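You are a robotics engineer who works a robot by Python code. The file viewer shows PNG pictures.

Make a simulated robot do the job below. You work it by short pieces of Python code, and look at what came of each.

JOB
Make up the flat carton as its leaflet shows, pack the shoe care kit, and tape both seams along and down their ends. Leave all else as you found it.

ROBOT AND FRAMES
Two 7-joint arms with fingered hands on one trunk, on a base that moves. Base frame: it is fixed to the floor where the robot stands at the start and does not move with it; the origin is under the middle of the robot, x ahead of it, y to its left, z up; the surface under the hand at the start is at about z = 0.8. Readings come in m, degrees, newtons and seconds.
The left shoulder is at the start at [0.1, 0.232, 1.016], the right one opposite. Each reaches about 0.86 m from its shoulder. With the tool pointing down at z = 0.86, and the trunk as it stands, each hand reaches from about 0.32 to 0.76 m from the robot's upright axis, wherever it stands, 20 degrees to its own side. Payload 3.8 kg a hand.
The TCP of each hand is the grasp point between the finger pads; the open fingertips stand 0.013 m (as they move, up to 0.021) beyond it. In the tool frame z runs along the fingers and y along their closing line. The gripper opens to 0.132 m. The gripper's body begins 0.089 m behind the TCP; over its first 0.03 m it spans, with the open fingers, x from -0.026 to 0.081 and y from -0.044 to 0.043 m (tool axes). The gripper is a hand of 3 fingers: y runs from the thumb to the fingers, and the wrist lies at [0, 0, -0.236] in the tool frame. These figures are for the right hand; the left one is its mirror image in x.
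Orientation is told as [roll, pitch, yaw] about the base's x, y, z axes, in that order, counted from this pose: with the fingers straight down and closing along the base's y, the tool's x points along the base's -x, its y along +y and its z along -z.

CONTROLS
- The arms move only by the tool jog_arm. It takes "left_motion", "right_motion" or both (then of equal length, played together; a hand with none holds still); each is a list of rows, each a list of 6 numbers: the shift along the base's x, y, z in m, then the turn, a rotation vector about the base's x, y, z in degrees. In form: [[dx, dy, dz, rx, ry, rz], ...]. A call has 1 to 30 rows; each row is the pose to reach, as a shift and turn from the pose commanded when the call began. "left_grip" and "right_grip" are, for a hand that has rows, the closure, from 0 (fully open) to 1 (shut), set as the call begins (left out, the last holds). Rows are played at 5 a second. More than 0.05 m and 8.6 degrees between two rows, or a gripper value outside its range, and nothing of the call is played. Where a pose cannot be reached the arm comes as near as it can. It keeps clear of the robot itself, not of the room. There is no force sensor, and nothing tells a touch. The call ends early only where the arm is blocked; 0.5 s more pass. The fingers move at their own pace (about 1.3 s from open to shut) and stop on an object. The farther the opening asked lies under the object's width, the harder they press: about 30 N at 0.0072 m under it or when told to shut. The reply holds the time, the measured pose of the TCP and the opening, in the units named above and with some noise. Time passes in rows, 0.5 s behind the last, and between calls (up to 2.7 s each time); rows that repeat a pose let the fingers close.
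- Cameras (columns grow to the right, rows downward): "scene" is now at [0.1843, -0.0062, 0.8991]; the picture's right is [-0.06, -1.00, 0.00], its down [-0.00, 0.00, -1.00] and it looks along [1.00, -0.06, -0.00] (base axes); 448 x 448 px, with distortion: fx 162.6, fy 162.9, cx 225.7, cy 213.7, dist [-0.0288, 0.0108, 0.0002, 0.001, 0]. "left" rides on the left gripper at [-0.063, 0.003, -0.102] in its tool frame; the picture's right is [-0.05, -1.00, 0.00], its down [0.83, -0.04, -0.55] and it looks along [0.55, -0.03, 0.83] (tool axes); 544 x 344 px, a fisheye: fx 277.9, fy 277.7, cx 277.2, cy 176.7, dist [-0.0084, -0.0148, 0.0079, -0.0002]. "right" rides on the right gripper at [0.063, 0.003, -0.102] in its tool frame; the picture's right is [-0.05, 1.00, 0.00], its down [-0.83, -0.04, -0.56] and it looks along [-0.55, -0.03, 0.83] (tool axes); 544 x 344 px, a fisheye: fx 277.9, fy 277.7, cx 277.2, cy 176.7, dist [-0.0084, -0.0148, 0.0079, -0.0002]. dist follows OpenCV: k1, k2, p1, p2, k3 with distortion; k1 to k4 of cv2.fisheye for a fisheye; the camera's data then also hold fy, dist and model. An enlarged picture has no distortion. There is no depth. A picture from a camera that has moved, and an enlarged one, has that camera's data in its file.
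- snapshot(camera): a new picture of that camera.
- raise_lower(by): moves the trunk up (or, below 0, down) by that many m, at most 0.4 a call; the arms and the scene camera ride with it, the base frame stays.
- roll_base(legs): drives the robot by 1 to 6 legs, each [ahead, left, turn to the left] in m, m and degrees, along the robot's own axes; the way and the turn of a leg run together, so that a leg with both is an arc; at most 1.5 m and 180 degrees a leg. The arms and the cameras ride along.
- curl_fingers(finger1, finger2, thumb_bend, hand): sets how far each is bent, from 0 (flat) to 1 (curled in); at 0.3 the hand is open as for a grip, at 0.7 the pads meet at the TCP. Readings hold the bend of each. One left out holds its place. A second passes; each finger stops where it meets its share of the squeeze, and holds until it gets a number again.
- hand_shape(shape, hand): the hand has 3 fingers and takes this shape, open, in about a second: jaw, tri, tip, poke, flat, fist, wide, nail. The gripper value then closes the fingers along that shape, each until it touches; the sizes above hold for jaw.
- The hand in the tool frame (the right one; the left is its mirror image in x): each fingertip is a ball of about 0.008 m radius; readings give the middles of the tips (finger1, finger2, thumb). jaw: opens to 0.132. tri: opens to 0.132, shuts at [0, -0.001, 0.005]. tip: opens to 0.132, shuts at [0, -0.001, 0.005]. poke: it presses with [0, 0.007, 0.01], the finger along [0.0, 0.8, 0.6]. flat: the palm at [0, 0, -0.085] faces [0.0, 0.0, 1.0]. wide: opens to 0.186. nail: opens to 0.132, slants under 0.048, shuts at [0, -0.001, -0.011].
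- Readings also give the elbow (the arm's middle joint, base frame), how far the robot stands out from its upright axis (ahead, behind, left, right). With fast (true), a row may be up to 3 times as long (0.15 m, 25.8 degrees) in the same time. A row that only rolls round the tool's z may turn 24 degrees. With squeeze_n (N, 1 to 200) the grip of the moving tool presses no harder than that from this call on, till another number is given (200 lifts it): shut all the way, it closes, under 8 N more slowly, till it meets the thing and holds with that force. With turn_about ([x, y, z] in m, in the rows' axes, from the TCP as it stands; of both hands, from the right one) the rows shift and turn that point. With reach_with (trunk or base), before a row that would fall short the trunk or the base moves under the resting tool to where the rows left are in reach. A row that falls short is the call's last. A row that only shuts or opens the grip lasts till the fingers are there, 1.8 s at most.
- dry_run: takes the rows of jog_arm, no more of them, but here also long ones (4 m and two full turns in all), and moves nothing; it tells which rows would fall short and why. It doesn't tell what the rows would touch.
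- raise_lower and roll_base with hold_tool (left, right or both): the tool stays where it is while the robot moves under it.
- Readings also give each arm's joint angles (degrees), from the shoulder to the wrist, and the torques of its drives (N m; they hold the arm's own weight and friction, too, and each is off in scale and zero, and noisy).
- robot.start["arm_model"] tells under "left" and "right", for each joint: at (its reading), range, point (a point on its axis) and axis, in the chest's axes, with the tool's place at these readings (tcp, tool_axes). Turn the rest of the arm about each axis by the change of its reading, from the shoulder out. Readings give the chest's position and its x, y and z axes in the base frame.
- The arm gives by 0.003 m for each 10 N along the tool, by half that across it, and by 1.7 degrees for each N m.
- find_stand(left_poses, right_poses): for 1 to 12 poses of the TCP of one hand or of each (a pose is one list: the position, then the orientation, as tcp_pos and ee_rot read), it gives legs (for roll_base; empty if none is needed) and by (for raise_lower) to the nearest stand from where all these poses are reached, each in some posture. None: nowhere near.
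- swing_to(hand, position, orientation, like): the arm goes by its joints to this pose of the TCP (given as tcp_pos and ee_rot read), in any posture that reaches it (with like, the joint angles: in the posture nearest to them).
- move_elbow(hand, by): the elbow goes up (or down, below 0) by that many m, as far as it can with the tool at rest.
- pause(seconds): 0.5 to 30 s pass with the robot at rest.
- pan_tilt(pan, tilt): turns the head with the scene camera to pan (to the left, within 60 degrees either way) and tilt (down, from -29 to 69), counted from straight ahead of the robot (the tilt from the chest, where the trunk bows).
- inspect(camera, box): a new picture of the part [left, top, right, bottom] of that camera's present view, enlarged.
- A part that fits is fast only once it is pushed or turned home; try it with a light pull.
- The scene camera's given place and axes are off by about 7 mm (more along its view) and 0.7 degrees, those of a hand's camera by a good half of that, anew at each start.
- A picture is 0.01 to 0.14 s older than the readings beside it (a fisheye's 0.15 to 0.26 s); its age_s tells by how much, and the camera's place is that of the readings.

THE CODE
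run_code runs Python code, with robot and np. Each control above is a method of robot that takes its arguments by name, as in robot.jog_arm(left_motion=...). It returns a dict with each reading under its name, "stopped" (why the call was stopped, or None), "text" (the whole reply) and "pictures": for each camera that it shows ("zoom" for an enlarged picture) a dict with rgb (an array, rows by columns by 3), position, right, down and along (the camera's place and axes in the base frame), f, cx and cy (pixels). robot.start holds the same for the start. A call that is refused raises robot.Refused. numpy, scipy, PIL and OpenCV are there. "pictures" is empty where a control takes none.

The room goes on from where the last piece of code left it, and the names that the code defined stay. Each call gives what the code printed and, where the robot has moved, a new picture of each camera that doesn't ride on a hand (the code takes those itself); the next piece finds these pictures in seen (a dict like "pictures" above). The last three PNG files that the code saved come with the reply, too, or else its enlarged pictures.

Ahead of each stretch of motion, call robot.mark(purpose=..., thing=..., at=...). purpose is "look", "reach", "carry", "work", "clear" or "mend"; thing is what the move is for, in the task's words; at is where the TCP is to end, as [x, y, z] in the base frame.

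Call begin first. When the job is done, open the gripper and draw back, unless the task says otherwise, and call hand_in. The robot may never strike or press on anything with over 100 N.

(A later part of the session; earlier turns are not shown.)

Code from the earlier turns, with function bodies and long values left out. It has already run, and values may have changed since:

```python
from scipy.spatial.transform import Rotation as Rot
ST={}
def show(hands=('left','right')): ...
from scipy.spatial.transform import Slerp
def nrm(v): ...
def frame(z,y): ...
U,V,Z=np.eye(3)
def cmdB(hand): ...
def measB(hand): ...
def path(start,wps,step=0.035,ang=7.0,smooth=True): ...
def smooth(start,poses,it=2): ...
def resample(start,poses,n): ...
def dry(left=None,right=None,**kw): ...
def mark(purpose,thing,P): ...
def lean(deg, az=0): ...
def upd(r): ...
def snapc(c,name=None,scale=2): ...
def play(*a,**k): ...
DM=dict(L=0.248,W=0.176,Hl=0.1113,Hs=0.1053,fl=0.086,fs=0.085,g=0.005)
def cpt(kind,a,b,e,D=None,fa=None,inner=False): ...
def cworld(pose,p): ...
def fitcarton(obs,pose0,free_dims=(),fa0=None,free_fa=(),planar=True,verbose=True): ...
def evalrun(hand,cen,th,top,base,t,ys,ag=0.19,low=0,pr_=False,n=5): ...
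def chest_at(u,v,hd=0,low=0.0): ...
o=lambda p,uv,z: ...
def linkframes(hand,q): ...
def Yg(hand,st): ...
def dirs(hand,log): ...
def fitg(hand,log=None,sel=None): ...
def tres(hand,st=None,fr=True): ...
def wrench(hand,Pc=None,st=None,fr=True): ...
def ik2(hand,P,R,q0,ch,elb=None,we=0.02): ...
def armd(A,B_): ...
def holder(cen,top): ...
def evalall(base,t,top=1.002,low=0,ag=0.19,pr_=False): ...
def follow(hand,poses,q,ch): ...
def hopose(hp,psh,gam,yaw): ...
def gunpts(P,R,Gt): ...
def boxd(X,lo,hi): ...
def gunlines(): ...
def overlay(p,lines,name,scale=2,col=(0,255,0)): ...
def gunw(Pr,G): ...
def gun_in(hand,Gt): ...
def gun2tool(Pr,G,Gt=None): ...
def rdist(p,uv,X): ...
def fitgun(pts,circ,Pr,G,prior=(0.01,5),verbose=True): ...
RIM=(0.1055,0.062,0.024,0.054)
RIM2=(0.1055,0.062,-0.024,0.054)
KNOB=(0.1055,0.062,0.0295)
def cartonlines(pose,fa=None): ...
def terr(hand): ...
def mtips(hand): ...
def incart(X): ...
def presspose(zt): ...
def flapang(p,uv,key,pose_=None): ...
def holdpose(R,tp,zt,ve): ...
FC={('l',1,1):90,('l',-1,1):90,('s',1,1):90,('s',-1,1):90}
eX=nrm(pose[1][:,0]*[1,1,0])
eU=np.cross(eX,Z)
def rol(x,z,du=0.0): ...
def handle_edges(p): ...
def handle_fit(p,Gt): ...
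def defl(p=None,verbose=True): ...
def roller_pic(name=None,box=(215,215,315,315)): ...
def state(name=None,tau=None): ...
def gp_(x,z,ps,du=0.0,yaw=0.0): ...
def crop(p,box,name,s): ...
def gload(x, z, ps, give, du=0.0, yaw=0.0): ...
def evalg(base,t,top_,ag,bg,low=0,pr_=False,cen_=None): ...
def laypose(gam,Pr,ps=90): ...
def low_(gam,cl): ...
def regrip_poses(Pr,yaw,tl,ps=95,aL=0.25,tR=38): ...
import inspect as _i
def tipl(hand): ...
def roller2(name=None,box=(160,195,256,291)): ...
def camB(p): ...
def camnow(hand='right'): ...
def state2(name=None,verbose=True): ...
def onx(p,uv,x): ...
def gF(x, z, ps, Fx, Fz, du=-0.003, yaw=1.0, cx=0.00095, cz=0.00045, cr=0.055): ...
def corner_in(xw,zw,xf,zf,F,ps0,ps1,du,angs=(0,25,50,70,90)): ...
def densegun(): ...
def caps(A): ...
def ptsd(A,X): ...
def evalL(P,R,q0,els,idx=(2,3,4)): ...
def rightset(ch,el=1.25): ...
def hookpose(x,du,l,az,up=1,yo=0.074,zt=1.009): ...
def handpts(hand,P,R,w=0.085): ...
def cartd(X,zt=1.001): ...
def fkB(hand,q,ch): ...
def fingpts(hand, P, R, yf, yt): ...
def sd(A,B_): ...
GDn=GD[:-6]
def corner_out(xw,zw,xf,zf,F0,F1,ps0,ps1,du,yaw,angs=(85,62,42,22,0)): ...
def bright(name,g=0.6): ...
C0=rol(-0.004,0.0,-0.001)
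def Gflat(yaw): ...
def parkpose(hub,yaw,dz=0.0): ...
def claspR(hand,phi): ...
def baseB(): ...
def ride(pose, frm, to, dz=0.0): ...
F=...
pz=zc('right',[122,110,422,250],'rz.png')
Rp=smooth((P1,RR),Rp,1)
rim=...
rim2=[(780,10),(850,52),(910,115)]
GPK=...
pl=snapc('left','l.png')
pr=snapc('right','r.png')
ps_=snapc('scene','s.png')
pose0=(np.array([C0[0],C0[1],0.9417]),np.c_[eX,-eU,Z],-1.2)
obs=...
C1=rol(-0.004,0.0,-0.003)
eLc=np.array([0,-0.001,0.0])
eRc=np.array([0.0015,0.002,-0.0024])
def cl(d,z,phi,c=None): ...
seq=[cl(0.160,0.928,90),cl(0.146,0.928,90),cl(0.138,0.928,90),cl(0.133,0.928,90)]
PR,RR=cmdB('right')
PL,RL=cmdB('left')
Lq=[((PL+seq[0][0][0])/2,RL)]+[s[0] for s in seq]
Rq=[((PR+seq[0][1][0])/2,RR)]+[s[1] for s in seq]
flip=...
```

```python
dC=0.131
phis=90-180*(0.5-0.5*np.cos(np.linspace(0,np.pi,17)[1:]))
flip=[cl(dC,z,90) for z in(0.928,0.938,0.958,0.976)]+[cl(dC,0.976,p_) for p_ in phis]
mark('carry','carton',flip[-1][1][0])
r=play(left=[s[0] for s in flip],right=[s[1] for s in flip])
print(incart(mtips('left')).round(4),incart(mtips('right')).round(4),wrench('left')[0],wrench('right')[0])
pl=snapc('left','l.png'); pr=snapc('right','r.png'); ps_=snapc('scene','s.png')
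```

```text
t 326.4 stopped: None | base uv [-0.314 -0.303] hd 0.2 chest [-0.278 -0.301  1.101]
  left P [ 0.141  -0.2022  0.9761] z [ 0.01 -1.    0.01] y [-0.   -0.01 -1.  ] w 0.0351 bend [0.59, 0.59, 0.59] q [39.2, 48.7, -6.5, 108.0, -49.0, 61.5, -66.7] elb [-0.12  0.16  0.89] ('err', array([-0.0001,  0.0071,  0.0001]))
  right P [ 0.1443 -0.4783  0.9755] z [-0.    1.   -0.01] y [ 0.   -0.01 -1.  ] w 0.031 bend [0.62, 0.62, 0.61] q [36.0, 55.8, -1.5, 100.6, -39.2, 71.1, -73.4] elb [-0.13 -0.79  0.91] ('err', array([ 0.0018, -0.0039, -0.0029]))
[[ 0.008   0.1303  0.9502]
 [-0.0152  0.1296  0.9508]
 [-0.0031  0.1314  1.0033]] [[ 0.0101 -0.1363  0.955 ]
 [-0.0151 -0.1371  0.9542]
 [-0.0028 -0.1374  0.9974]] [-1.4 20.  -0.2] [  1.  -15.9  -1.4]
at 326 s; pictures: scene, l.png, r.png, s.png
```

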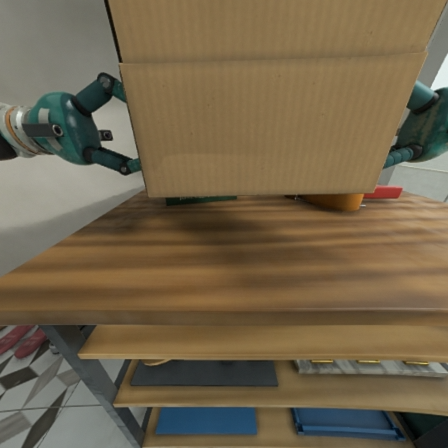

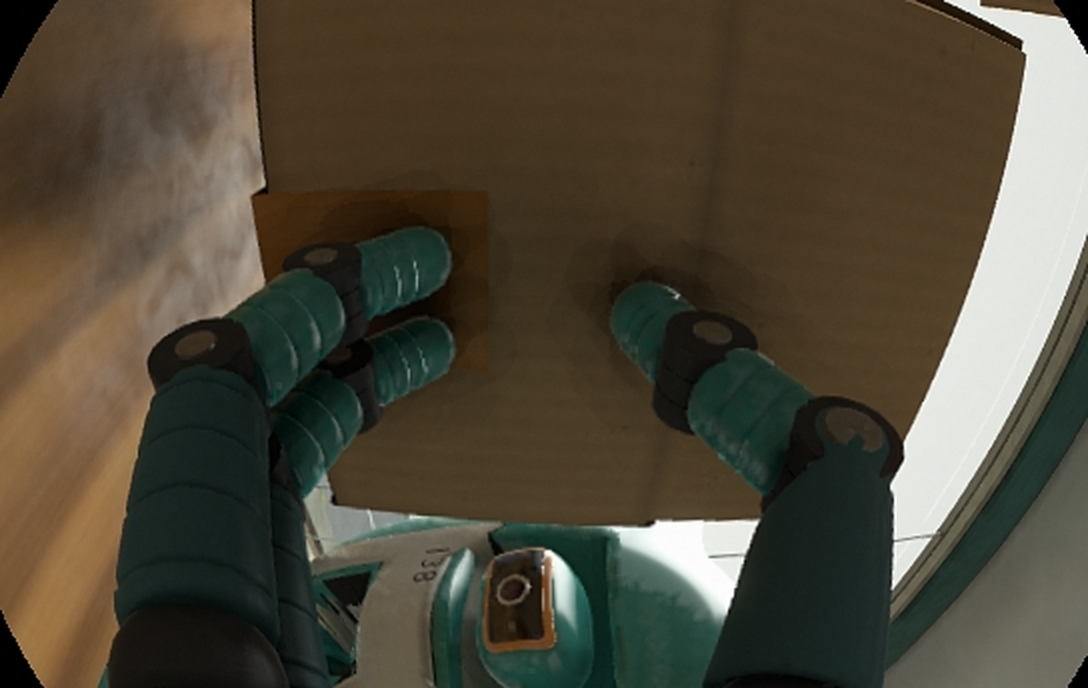

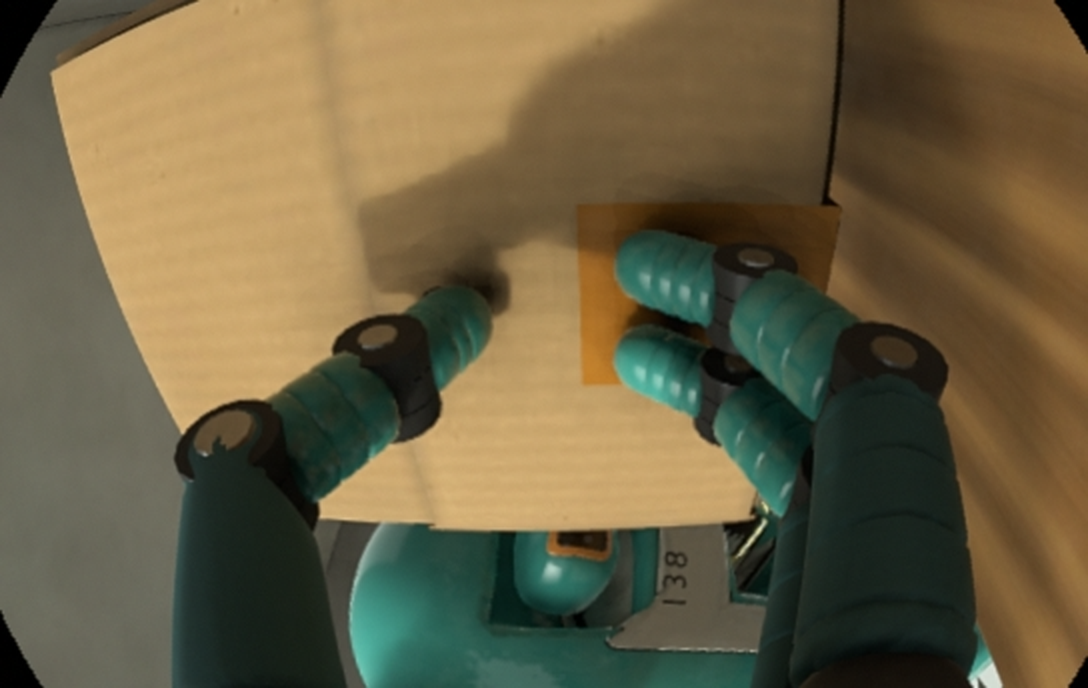

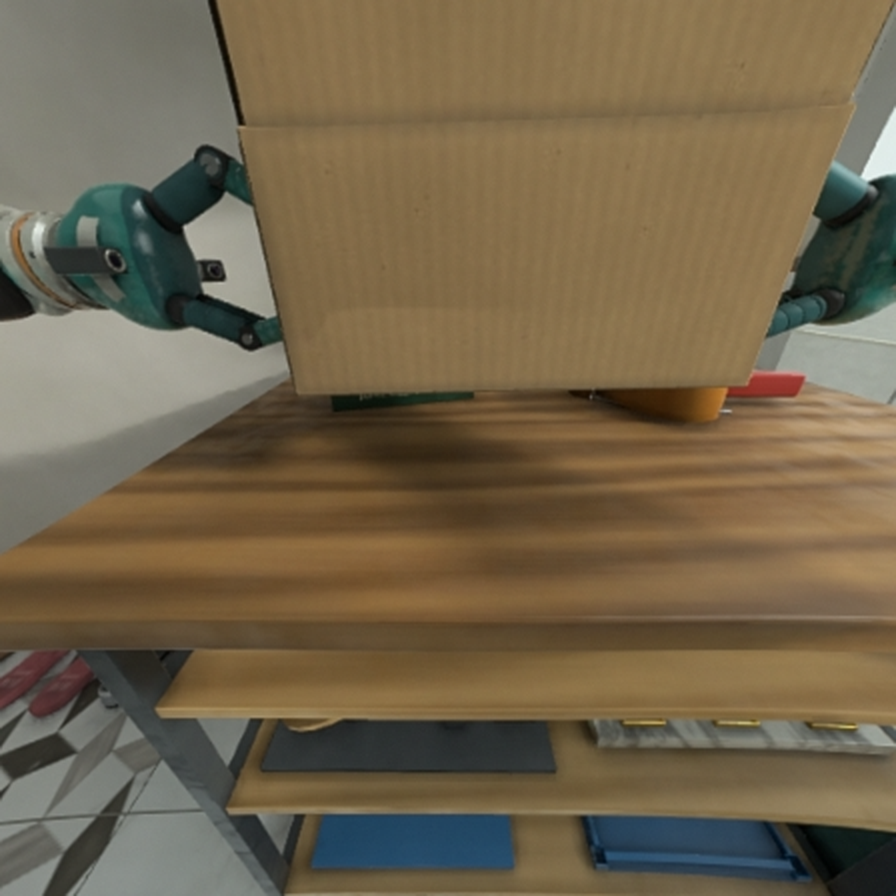

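```python
C2=C1-eU*0.004
mark('carry','carton',cl(0.133,0.871,-90,C2)[1][0])
r=upd(robot.move_elbow(hand='right',by=0.08)); show(['right'])
dn=[cl(d,z,-90,c) for d,z,c in((0.132,0.962,C1),(0.133,0.935,C1-eU*0.002),(0.133,0.908,C2),(0.133,0.889,C2),(0.133,0.879,C2))]
r=play(left=[s[0] for s in dn],right=[s[1] for s in dn])
print(wrench('left')[0],wrench('right')[0])
pr=snapc('right','r.png'); ps_=snapc('scene','s.png')
```

```text
t 327.6 stopped: None | base uv [-0.314 -0.303] hd 0.2 chest [-0.278 -0.301  1.101]
  right P [ 0.1445 -0.4783  0.9751] z [-0.01  1.   -0.01] y [ 0.   -0.01 -1.  ] w 0.031 bend [0.62, 0.62, 0.61] q [40.9, 73.4, -21.5, 100.9, -16.9, 61.9, -92.0] elb [-0.13 -0.83  1.  ] ('err', array([ 0.002 , -0.004 , -0.0033]))
t 329.0 stopped: None | base uv [-0.314 -0.303] hd 0.2 chest [-0.278 -0.301  1.101]
  left P [ 0.1372 -0.2033  0.8788] z [ 0.01 -1.    0.01] y [-0.   -0.01 -1.  ] w 0.0362 bend [0.59, 0.59, 0.59] q [34.2, 42.2, -10.0, 98.9, -51.3, 66.4, -80.3] elb [-0.15  0.13  0.85] ('err', array([ 0.    ,  0.0041, -0.0002]))
  right P [ 0.1396 -0.4771  0.8778] z [-0.01  1.   -0.01] y [ 0.   -0.01 -1.  ] w 0.0307 bend [0.62, 0.62, 0.61] q [38.2, 64.7, -27.0, 92.0, -22.2, 66.3, -101.5] elb [-0.13 -0.81  0.95] ('err', array([ 0.0011, -0.0007, -0.0036]))
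[-1.  13.1 -1. ] [ 1.5 -9.3 -0.5]
at 329 s; pictures: scene, r.png, s.png
```

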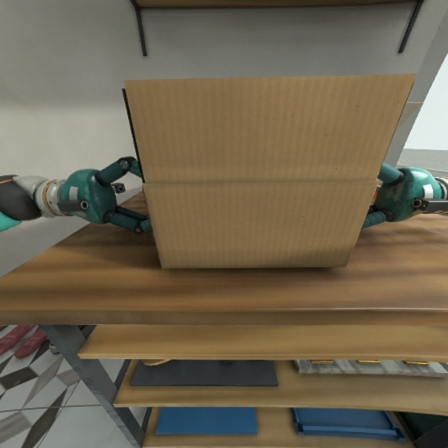

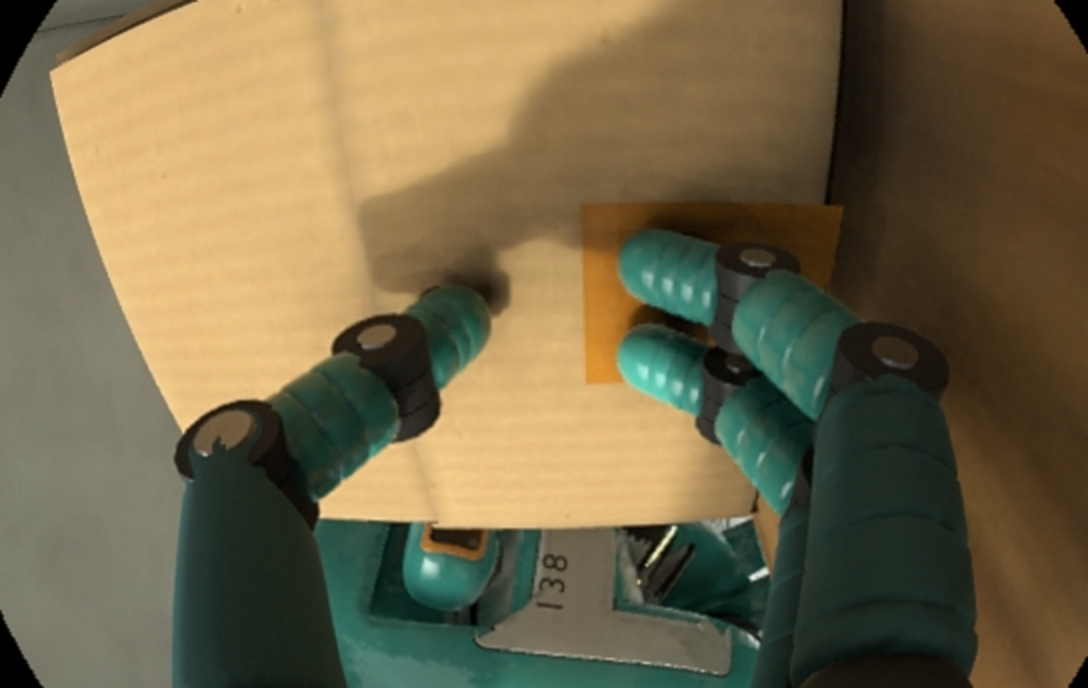

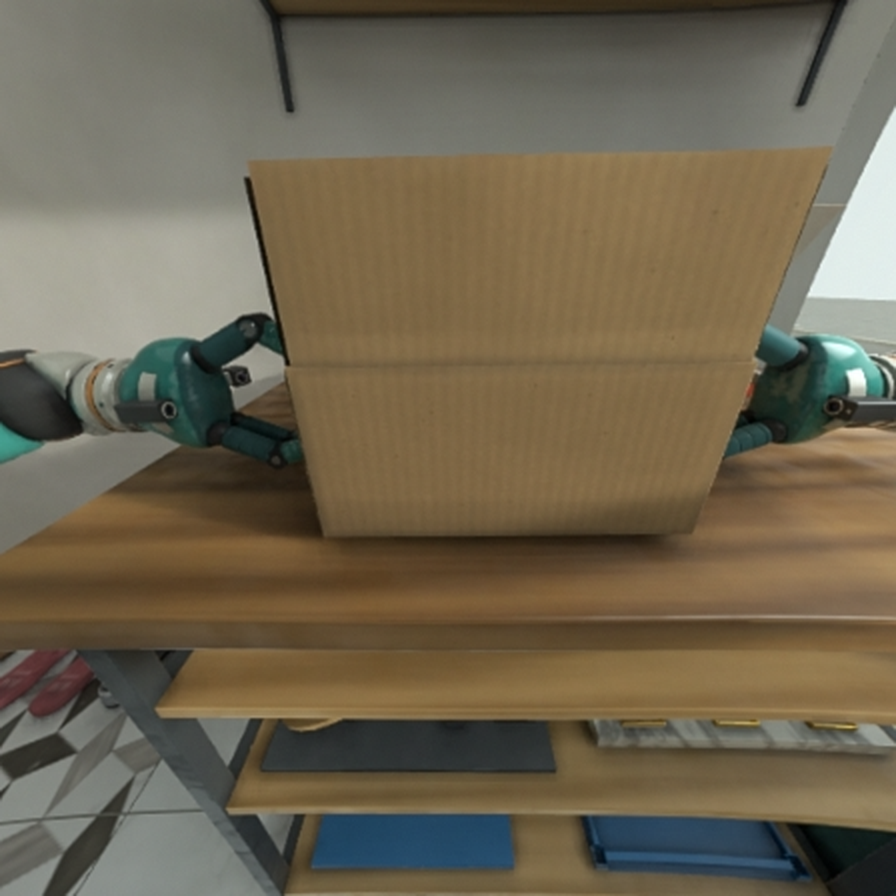

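```python
dn=[cl(d,z,-90,C2) for d,z in((0.133,0.8735),(0.1335,0.8705),(0.138,0.8705),(0.15,0.872))]
mark('clear','carton',dn[-1][1][0])
r=play(left=[s[0] for s in dn],right=[s[1] for s in dn])
ps_=snapc('scene','s.png')
dk=nrm([0.961,0.275,0]); KC=np.array([0.344,-0.233,0.879])
Rk=frame(lean(8,16),-dk)
PL,RL=cmdB('left'); PR,RR=cmdB('right')
sl=lambda A,B_,t:Slerp([0,1],Rot.from_matrix([A,B_]))(t).as_matrix()
Lp=path((PL,RL),[(PL+np.array([0.005,0.035,0.045]),sl(RL,Rk,0.1),0.035),(np.array([0.24,-0.125,0.985]),sl(RL,Rk,0.55),0.04),(np.array([0.335,-0.185,0.975]),sl(RL,Rk,0.92),0.04),(KC+Z*0.05-Rk[:,2]*0.0-dk*0.01,Rk,0.03)],ang=8.3); Lp=smooth((PL,RL),Lp,1)
Rw=frame(lean(25,75),-eX); Rw=frame(Rw[:,2],-eX)
Rp=path((PR,RR),[(PR+np.array([0,-0.035,0.05]),sl(RR,Rw,0.1),0.035),(C2-eX*0.225+Z*1.04,Rw,0.04)],ang=8.3); Rp=smooth((PR,RR),Rp,1); Rp=resample((PR,RR),Rp,len(Lp))
def boxB(X,c,ax,half):
    Y=(X-c)@ax; return np.linalg.norm(np.maximum(0,np.abs(Y)-half),axis=1)
CAX=np.c_[eU,eX,Z]
def cclear(F,c=None,zt=1.0): return (boxB(F[:,:3],(C2 if c is None else c)+Z*(0.8+zt)/2,CAX,np.array([0.088,0.125,(zt-0.8)/2]))-F[:,3]).min()
KAX=np.c_[dk,np.cross(Z,dk),Z]
print(len(Lp)); print('L carton',[round(cclear(fingpts('left',P,R,0.058,0.058)),3) for P,R in Lp])
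print('L kit',[round((boxB((F:=fingpts('left',P,R,0.058,0.058))[:,:3],KC-Z*0.04,KAX,np.array([0.028,0.1,0.04]))-F[:,3]).min(),3) for P,R in Lp])
print('R carton',[round(cclear(fingpts('right',P,R,0.065,0.065)),3) for P,R in Rp])
gp=GPK[0]+GDn@GPK[1].T; print('R gun',[round(sd(fingpts('right',P,R,0.065,0.065),np.c_[gp,0*gp[:,0]]),3) for P,R in Rp])
dry(left=Lp,right=Rp)
```

```text
t 330.3 stopped: None | base uv [-0.314 -0.303] hd 0.2 chest [-0.278 -0.301  1.101]
  left P [ 0.136  -0.1903  0.8704] z [ 0.01 -1.    0.  ] y [ 0. -0. -1.] w 0.0356 bend [0.59, 0.59, 0.59] q [32.9, 42.7, -9.1, 97.8, -50.5, 68.1, -81.9] elb [-0.15  0.14  0.85] ('err', array([-0.0009,  0.0001, -0.0016]))
  right P [ 0.1351 -0.4917  0.8723] z [-0.01  1.   -0.  ] y [ 0. -0. -1.] w 0.0329 bend [0.6, 0.6, 0.6] q [37.3, 64.8, -26.4, 90.0, -21.9, 69.1, -102.5] elb [-0.14 -0.81  0.94] ('err', array([-0.0036,  0.0017, -0.0021]))
18
L carton [np.float64(0.028), np.float64(0.039), np.float64(0.045), np.float64(0.047), np.float64(0.05), np.float64(0.054), np.float64(0.063), np.float64(0.077), np.float64(0.076), np.float64(0.067), np.float64(0.054), np.float64(0.042), np.float64(0.031), np.float64(0.026), np.float64(0.028), np.float64(0.03), np.float64(0.029), np.float64(0.03)]
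L kit [np.float64(0.11), np.float64(0.129), np.float64(0.126), np.float64(0.118), np.float64(0.111), np.float64(0.106), np.float64(0.102), np.float64(0.101), np.float64(0.099), np.float64(0.092), np.float64(0.083), np.float64(0.077), np.float64(0.074), np.float64(0.072), np.float64(0.069), np.float64(0.061), np.float64(0.052), np.float64(0.046)]
R carton [np.float64(0.022), np.float64(0.029), np.float64(0.034), np.float64(0.037), np.float64(0.038), np.float64(0.037), np.float64(0.037), np.float64(0.037), np.float64(0.038), np.float64(0.04), np.float64(0.042), np.float64(0.045), np.float64(0.048), np.float64(0.051), np.float64(0.054), np.float64(0.058), np.float64(0.061), np.float64(0.065)]
R gun [np.float64(0.033), np.float64(0.049), np.float64(0.063), np.float64(0.078), np.float64(0.084), np.float64(0.086), np.float64(0.088), np.float64(0.091), np.float64(0.095), np.float64(0.1), np.float64(0.107), np.float64(0.113), np.float64(0.12), np.float64(0.128), np.float64(0.138), np.float64(0.147), np.float64(0.158), np.float64(0.169)]
every row is in reach
left fingertips at the last pose, as now bent (base frame): [[0.662, -0.002, 0.92], [0.671, -0.024, 0.92], [0.714, 0.008, 0.928]]
right fingertips at the last pose, as now bent (base frame): [[0.556, -0.372, 1.025], [0.533, -0.376, 1.022], [0.536, -0.331, 1.044]]
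at 330 s; pictures: scene, s.png
```

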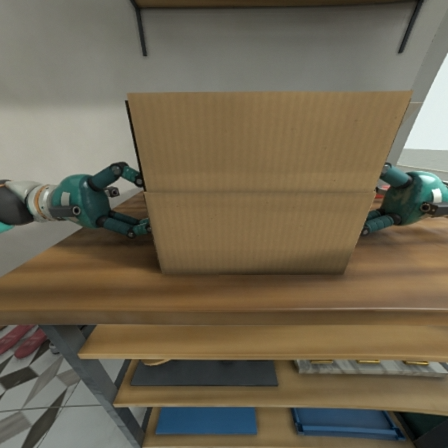

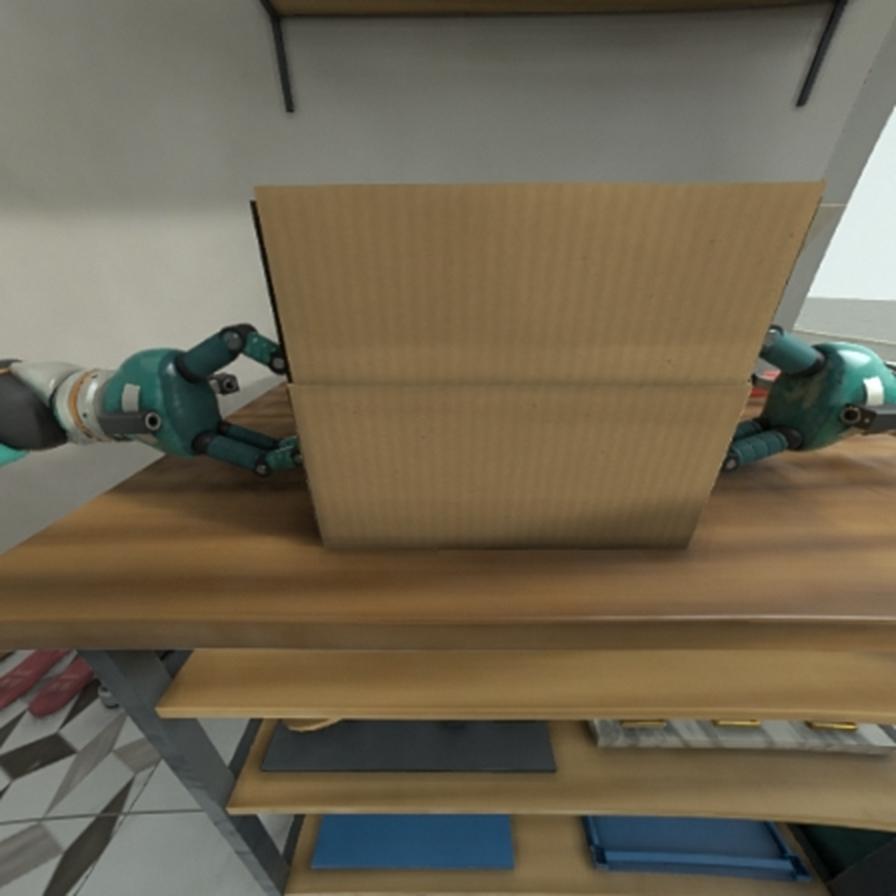

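```python
mark('reach','shoe care kit',Lp[-1][0])
r=play(left=Lp[:4],right=Rp[:4],quiet=True)
r=play(left=Lp[4:],right=Rp[4:],lg=0.44,rg=0.16)
print(ST['left_fingertips'],ST['right_fingertips'])
pl=snapc('left','l.png'); pr=snapc('right','r.png'); ps_=snapc('scene','s.png')
```

```text
t 334.8 stopped: None | base uv [-0.314 -0.303] hd 0.2 chest [-0.277 -0.303  1.101]
  left P [ 0.3308 -0.2359  0.9279] z [ 0.14  0.04 -0.99] y [-0.95 -0.27 -0.15] w 0.1027 bend [0.38, 0.39, 0.4] q [108.8, 33.9, -60.8, 62.1, -104.5, 97.3, 65.5] elb [ 0.09 -0.04  1.11] ('err', array([-0.0036, -0.0001, -0.0011]))
  right P [ 0.1413 -0.5644  1.0372] z [ 0.1   0.41 -0.91] y [ 0.06 -0.91 -0.41] w 0.1123 bend [0.36, 0.36, 0.36] q [78.4, 92.9, -29.0, 110.9, -61.7, 86.6, -47.3] elb [-0.11 -0.83  1.15] ('err', array([ 0.0003,  0.002 , -0.0028]))
[[-0.0121, 0.061, 0.0056], [0.0121, 0.0592, 0.0059], [0.0004, -0.0616, 0.0035]] [[0.0121, 0.0636, 0.0056], [-0.012, 0.0639, 0.0064], [-0.0007, -0.064, 0.0045]]
at 335 s; pictures: scene, l.png, r.png, s.png
```

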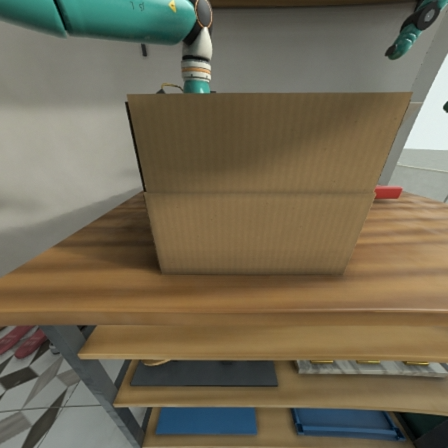

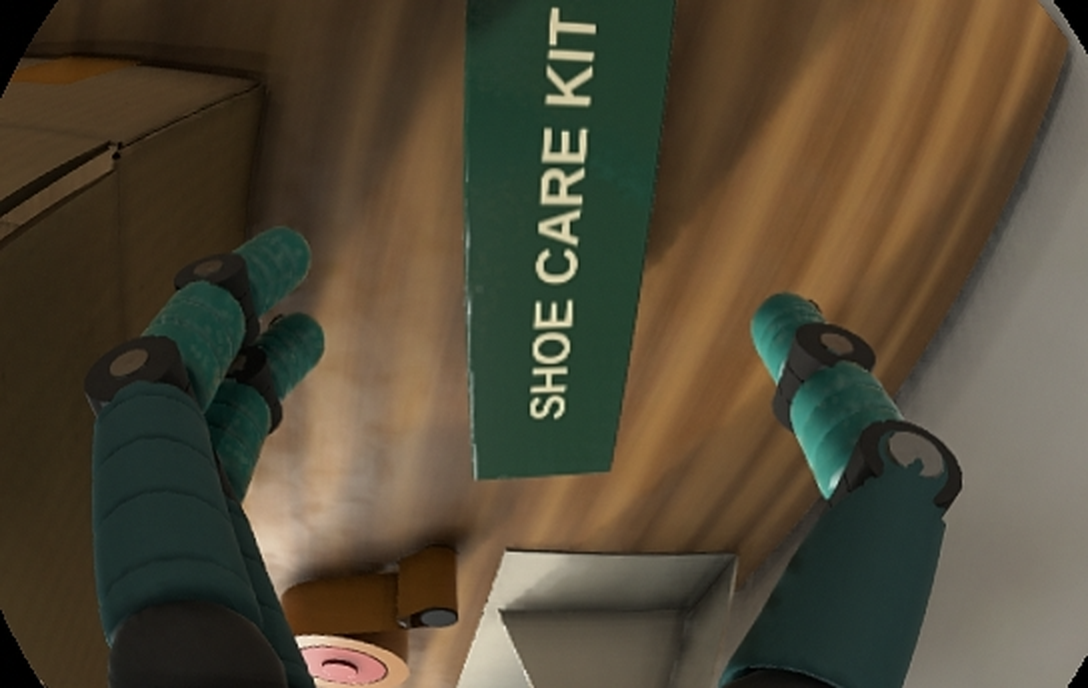

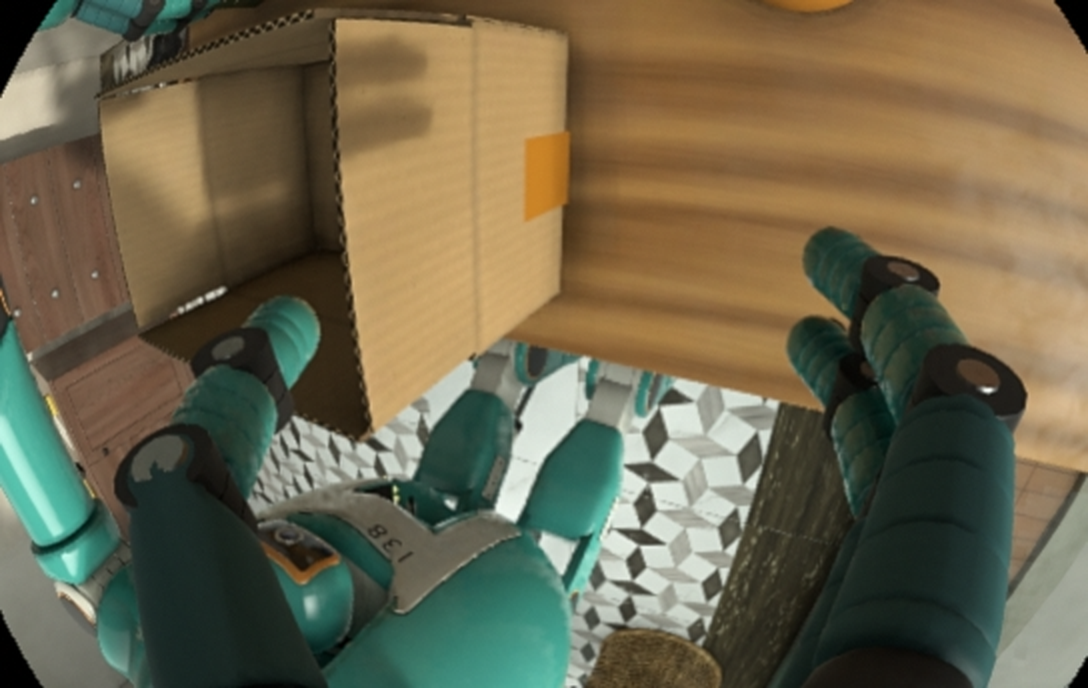

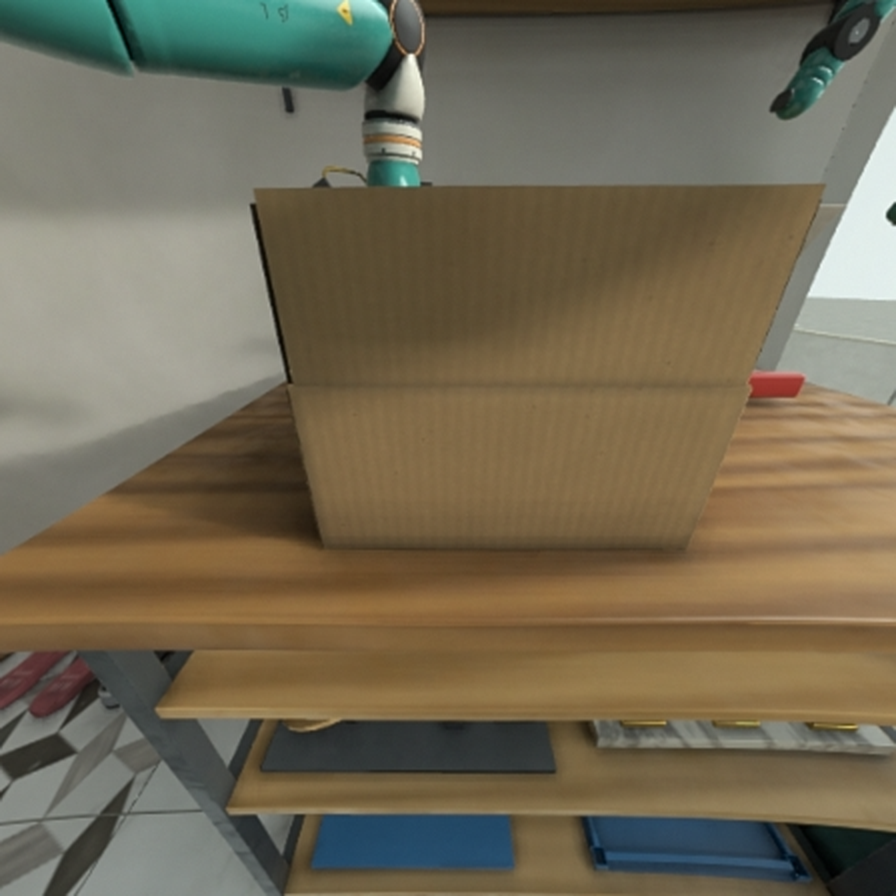

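```python
ks=[o(pl,uv,0.879) for uv in[(478,479),(611,470),(466,10),(676,10)]]; print(np.round(ks,4))
ax=nrm((ks[2]+ks[3])-(ks[0]+ks[1])); KC=(ks[0]+ks[1])/2+ax*0.0995; dk=np.cross(ax,Z); print(KC,ax,dk,np.linalg.norm(ks[0]-ks[1]))
FU={('l',1,-1):90,('l',-1,-1):90,('s',1,-1):90,('s',-1,-1):90}
pose0=(np.array([C2[0],C2[1],0.857]),np.c_[eX,-eU,Z],1.2)
obs=[(ps_,(324,547),('l',1,1,-1)),(ps_,(687,548),('l',1,-1,-1)),(ps_,(288,384),('l',1,1,1)),(ps_,(751,384),('l',1,-1,1)),(ps_,(254,188),('l',1,1,2)),(ps_,(824,185),('l',1,-1,2)),
(pr,(568,35),('l',-1,-1,-1)),(pr,(560,293),('l',1,-1,-1)),(pr,(472,17),('l',-1,-1,1)),(pr,(477,357),('l',1,-1,1)),(pr,(336,17),('s',-1,-1,2)),(pr,(372,432),('s',-1,1,2)),(pl,(266,88),('l',-1,1,-1)),(pl,(118,158),('l',-1,1,1))]
poseU,_,faU=fitcarton(obs,pose0,fa0=FU,free_fa=[('l',1,1),('s',-1,1)])
overlay(pr,cartonlines(poseU,faU),'r.png')
```

```text
[[ 0.347  -0.3368  0.879 ]
 [ 0.399  -0.3216  0.879 ]
 [ 0.3002 -0.1761  0.879 ]
 [ 0.3533 -0.1569  0.879 ]]
[ 0.34582239 -0.2334797   0.879     ] [-0.27344575  0.96188743  0.        ] [ 0.96188743  0.27344575 -0.        ] 0.0541962257129051
c [ 0.1374 -0.3415  0.8577] rot [ 0.   0.  -0.9] X [0.005 1.    0.001] shear 1.5 {} {('l', 1, -1): 90, ('l', -1, -1): 90, ('s', 1, -1): 90, ('s', -1, -1): 90, ('l', 1, 1): 0, ('s', -1, 1): 1} res mm [0.6 0.3 0.9 1.2 0.7 0.8 1.1 1.4 1.4 3.6 0.5 0.3 0.3 0.2]
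at 335 s; pictures: r.png
```

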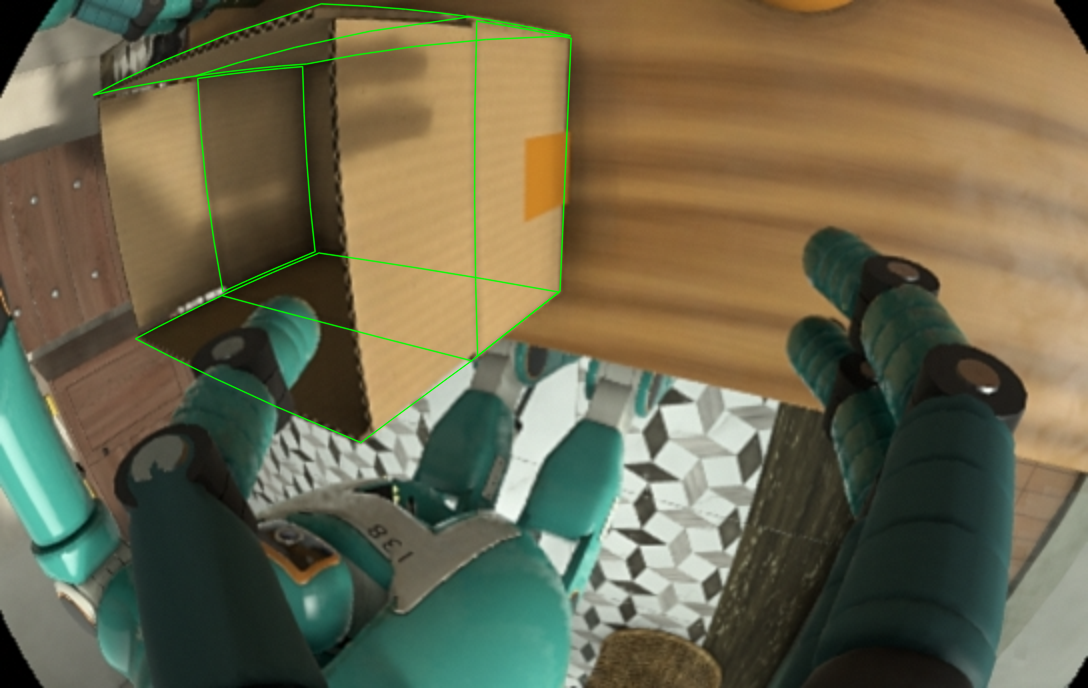

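```python
cen=poseU[0].copy(); eX=nrm([poseU[1][0,0],poseU[1][1,0],0]); eU=np.cross(eX,Z); top=0.917; CAX=np.c_[eU,eX,Z]; C2=np.array([cen[0],cen[1],0])
Rk=frame(lean(3,16),-dk); Pk=np.array([KC[0],KC[1],0.853]); eL=np.array([-0.0035,0,-0.001])
Lp=path(cmdB('left'),[(Pk+Z*0.035-eL,Rk,0.025),(Pk-eL,Rk,0.018)])
Rin=frame(lean(3,0),-eU); Pin=np.array([cen[0],cen[1],0.86])
Lc=path((Pk-eL,Rk),[(Pk+np.array([-0.002,0,0.03]),Rk,0.015),(np.array([0.335,-0.25,0.98]),frame(lean(8,8),-nrm(dk+eU)),0.04),(np.array([0.295,-0.285,1.075]),frame(lean(15,0),-eU),0.04),(np.array([0.2,-0.33,1.085]),frame(lean(10,0),-eU),0.04),(Pin+Z*0.215,Rin,0.03)]); Lc=smooth((Pk-eL,Rk),Lc,1)
KP=np.array([[a_,b_,c_] for a_ in(-0.028,0.028) for b_ in(-0.1,-0.05,0,0.05,0.1) for c_ in(-0.053,0.026)])@KAX.T@Rk
print([round(cclear(np.c_[P+KP@R.T,np.zeros(len(KP))]),3) for P,R in Lc])
dry(left=Lp+Lc+[(Pin+Z*0.1,Rin),(Pin,Rin)])
mark('reach','shoe care kit',Pk)
r=play(left=Lp)
pl=snapc('left','l.png'); print(((mtips('left')-KC)@np.c_[dk,ax,Z]).round(4))
```

```text
[np.float64(0.083), np.float64(0.081), np.float64(0.078), np.float64(0.076), np.float64(0.071), np.float64(0.069), np.float64(0.062), np.float64(0.048), np.float64(0.029), np.float64(0.025), np.float64(0.027), np.float64(0.027), np.float64(0.024), np.float64(0.022)]
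every row is in reach
left fingertips at the last pose, as now bent (base frame): [[0.447, -0.129, 0.85], [0.45, -0.153, 0.851], [0.568, -0.126, 0.859]]
t 336.0 stopped: None | base uv [-0.314 -0.303] hd 0.2 chest [-0.277 -0.303  1.101]
  left P [ 0.3501 -0.2356  0.8525] z [ 0.06  0.02 -1.  ] y [-0.96 -0.27 -0.06] w 0.1027 bend [0.38, 0.39, 0.4] q [105.2, 27.2, -62.7, 46.7, -104.4, 91.3, 56.4] elb [ 0.09 -0.07  1.08] ('err', array([ 0.0008, -0.0021, -0.0015]))
[[-0.057   0.0091 -0.0358]
 [-0.0552 -0.0152 -0.036 ]
 [ 0.0652 -0.0036 -0.0262]]
at 336 s; pictures: scene, l.png
```

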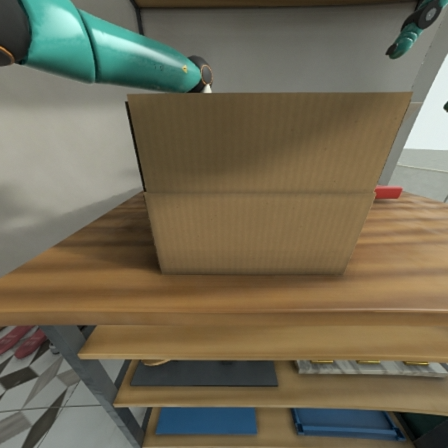

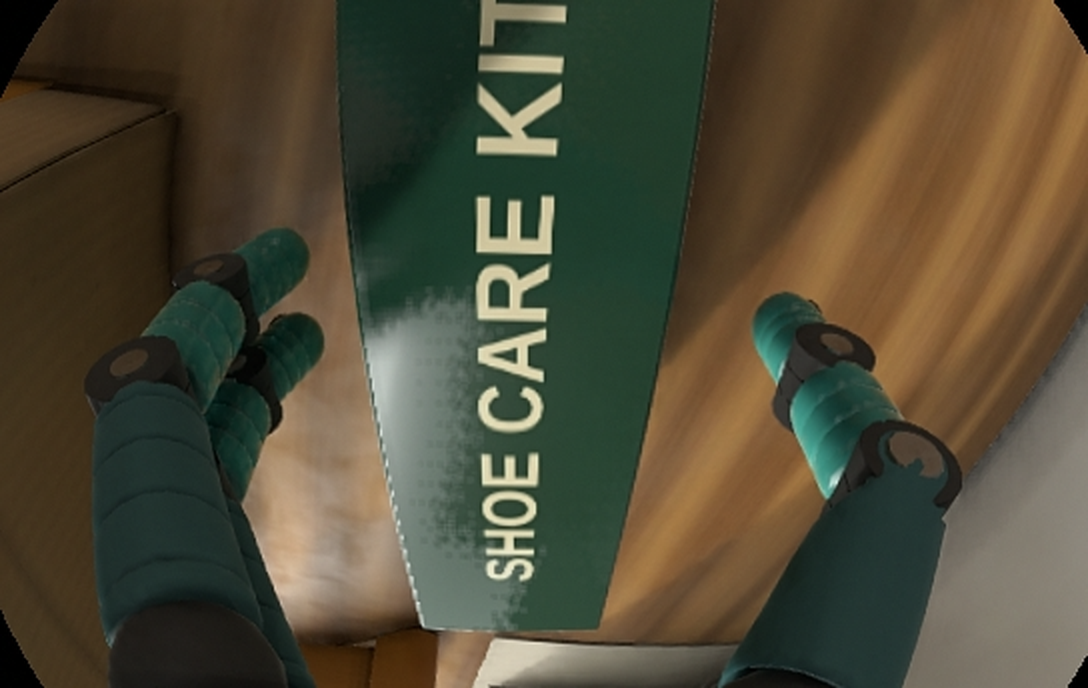

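```python
PL,RL=cmdB('left'); P1=PL-dk*0.004+ax*0.003
r=play(left=[(P1,RL)]*2,lg=1.0,squeeze_n=25,quiet=True)
r=play(left=[(P1,RL)],lg=1.0)
KG=measB('left'); F0=wrench('left')[0]
print(ST['left_fingertips'],((mtips('left')-KC)@np.c_[dk,ax,Z]).round(4),F0)
pl0=snapc('left','l0.png')
mark('carry','shoe care kit',Pin)
r=play(left=Lc[:3]); print(wrench('left')[0])
pl=snapc('left','l.png')
```

```text
t 337.7 stopped: None | base uv [-0.314 -0.303] hd 0.2 chest [-0.277 -0.303  1.101]
  left P [ 0.3447 -0.2315  0.8538] z [ 0.06  0.02 -1.  ] y [-0.96 -0.27 -0.06] w 0.0695 bend [0.5, 0.51, 0.47] q [104.6, 28.7, -62.6, 49.8, -104.3, 91.7, 57.9] elb [ 0.09 -0.06  1.08] ('err', array([-0.    ,  0.0002, -0.0002]))
[[-0.0128, 0.0407, 0.005], [0.012, 0.0386, 0.0053], [-0.0001, -0.0462, 0.004]] [[-0.0409  0.0151 -0.0326]
 [-0.0388 -0.0097 -0.0329]
 [ 0.0458  0.0023 -0.0264]] [-0.  -0.1 -2. ]
t 339.4 stopped: None | base uv [-0.314 -0.303] hd 0.2 chest [-0.277 -0.303  1.101]
  left P [ 0.3409 -0.2371  0.9136] z [ 0.09  0.02 -1.  ] y [-0.97 -0.22 -0.09] w 0.05 bend [0.56, 0.56, 0.54] q [109.0, 31.1, -61.3, 54.1, -102.7, 96.0, 57.7] elb [ 0.09 -0.05  1.11] ('err', array([ 0.    ,  0.0019, -0.0017]))
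[-0.1 -0.  -5.1]
at 339 s; pictures: scene, l0.png, l.png
```

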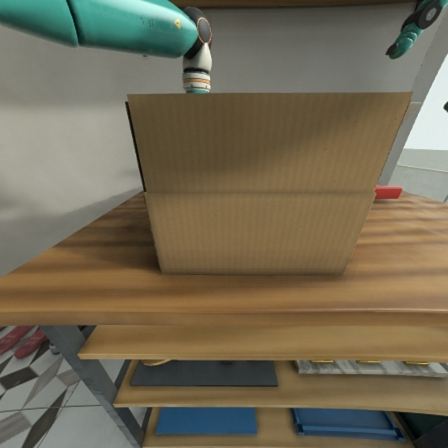

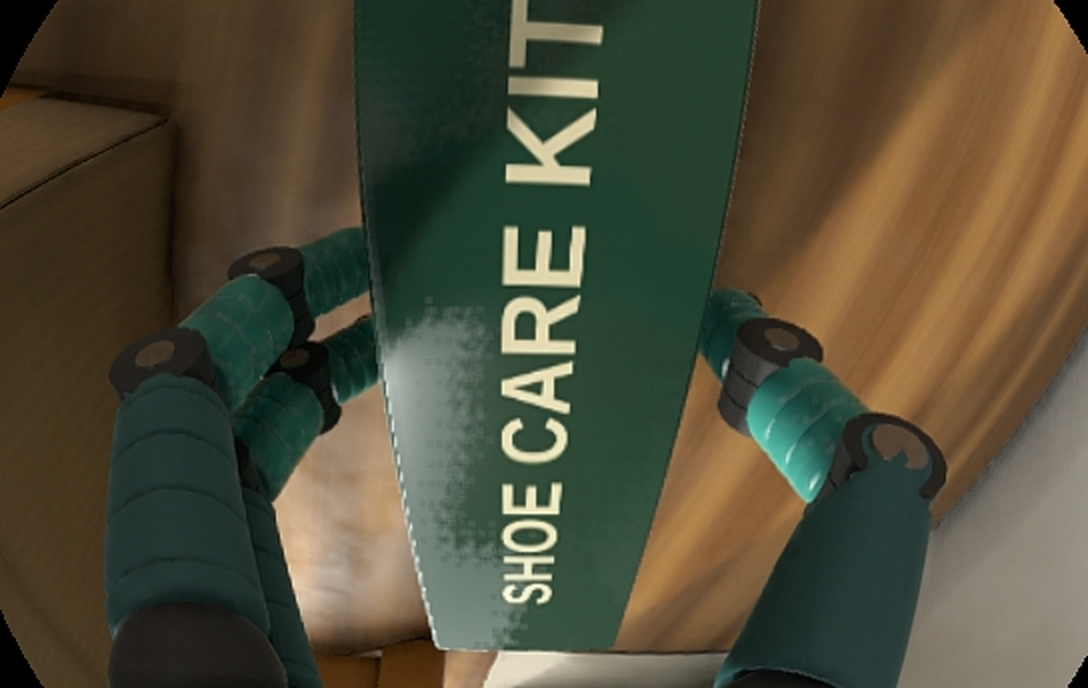

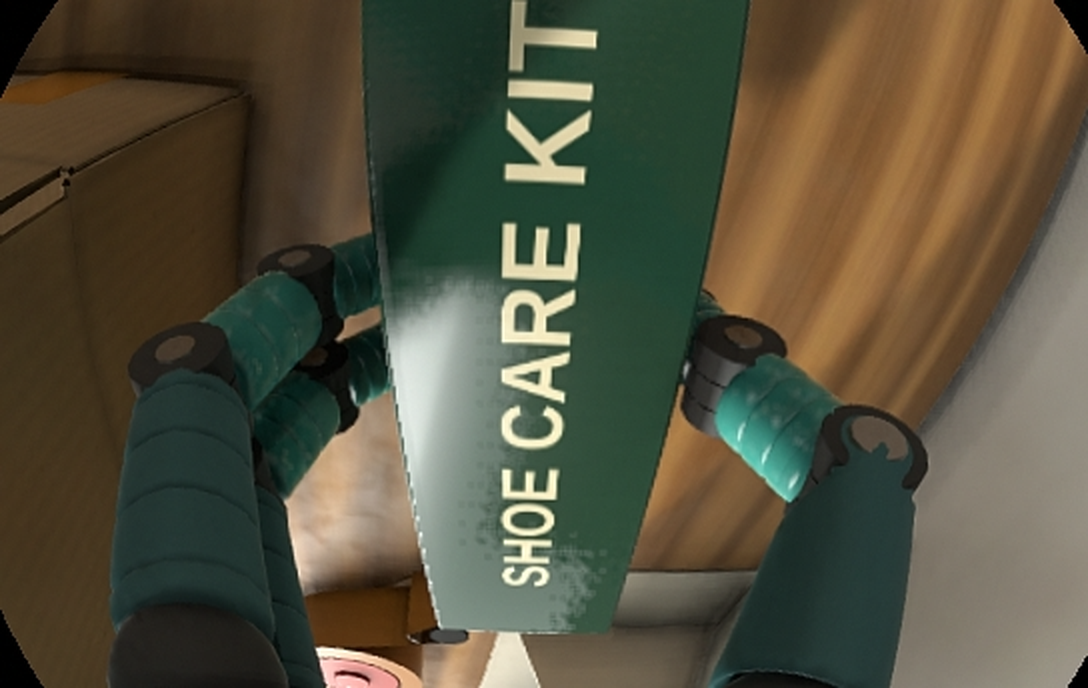

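```python
Lc2=[(P+Z*0.005,R) for P,R in Lc[3:]]
r=play(left=Lc2); print(wrench('left')[0])
pl=snapc('left','l.png'); pr=snapc('right','r.png'); ps_=snapc('scene','s.png')
```

```text
t 342.0 stopped: None | base uv [-0.314 -0.303] hd 0.2 chest [-0.278 -0.302  1.104]
  left P [ 0.1375 -0.3402  1.0774] z [ 0.06 -0.   -1.  ] y [-1.    0.   -0.06] w 0.0499 bend [0.56, 0.56, 0.54] q [132.6, 36.8, -69.1, 87.5, -71.6, 101.1, 82.8] elb [ 0.06 -0.06  1.25] ('err', array([ 0.0002,  0.0013, -0.0026]))
[-0.4  0.  -5. ]
at 342 s; pictures: scene, l.png, r.png, s.png
```

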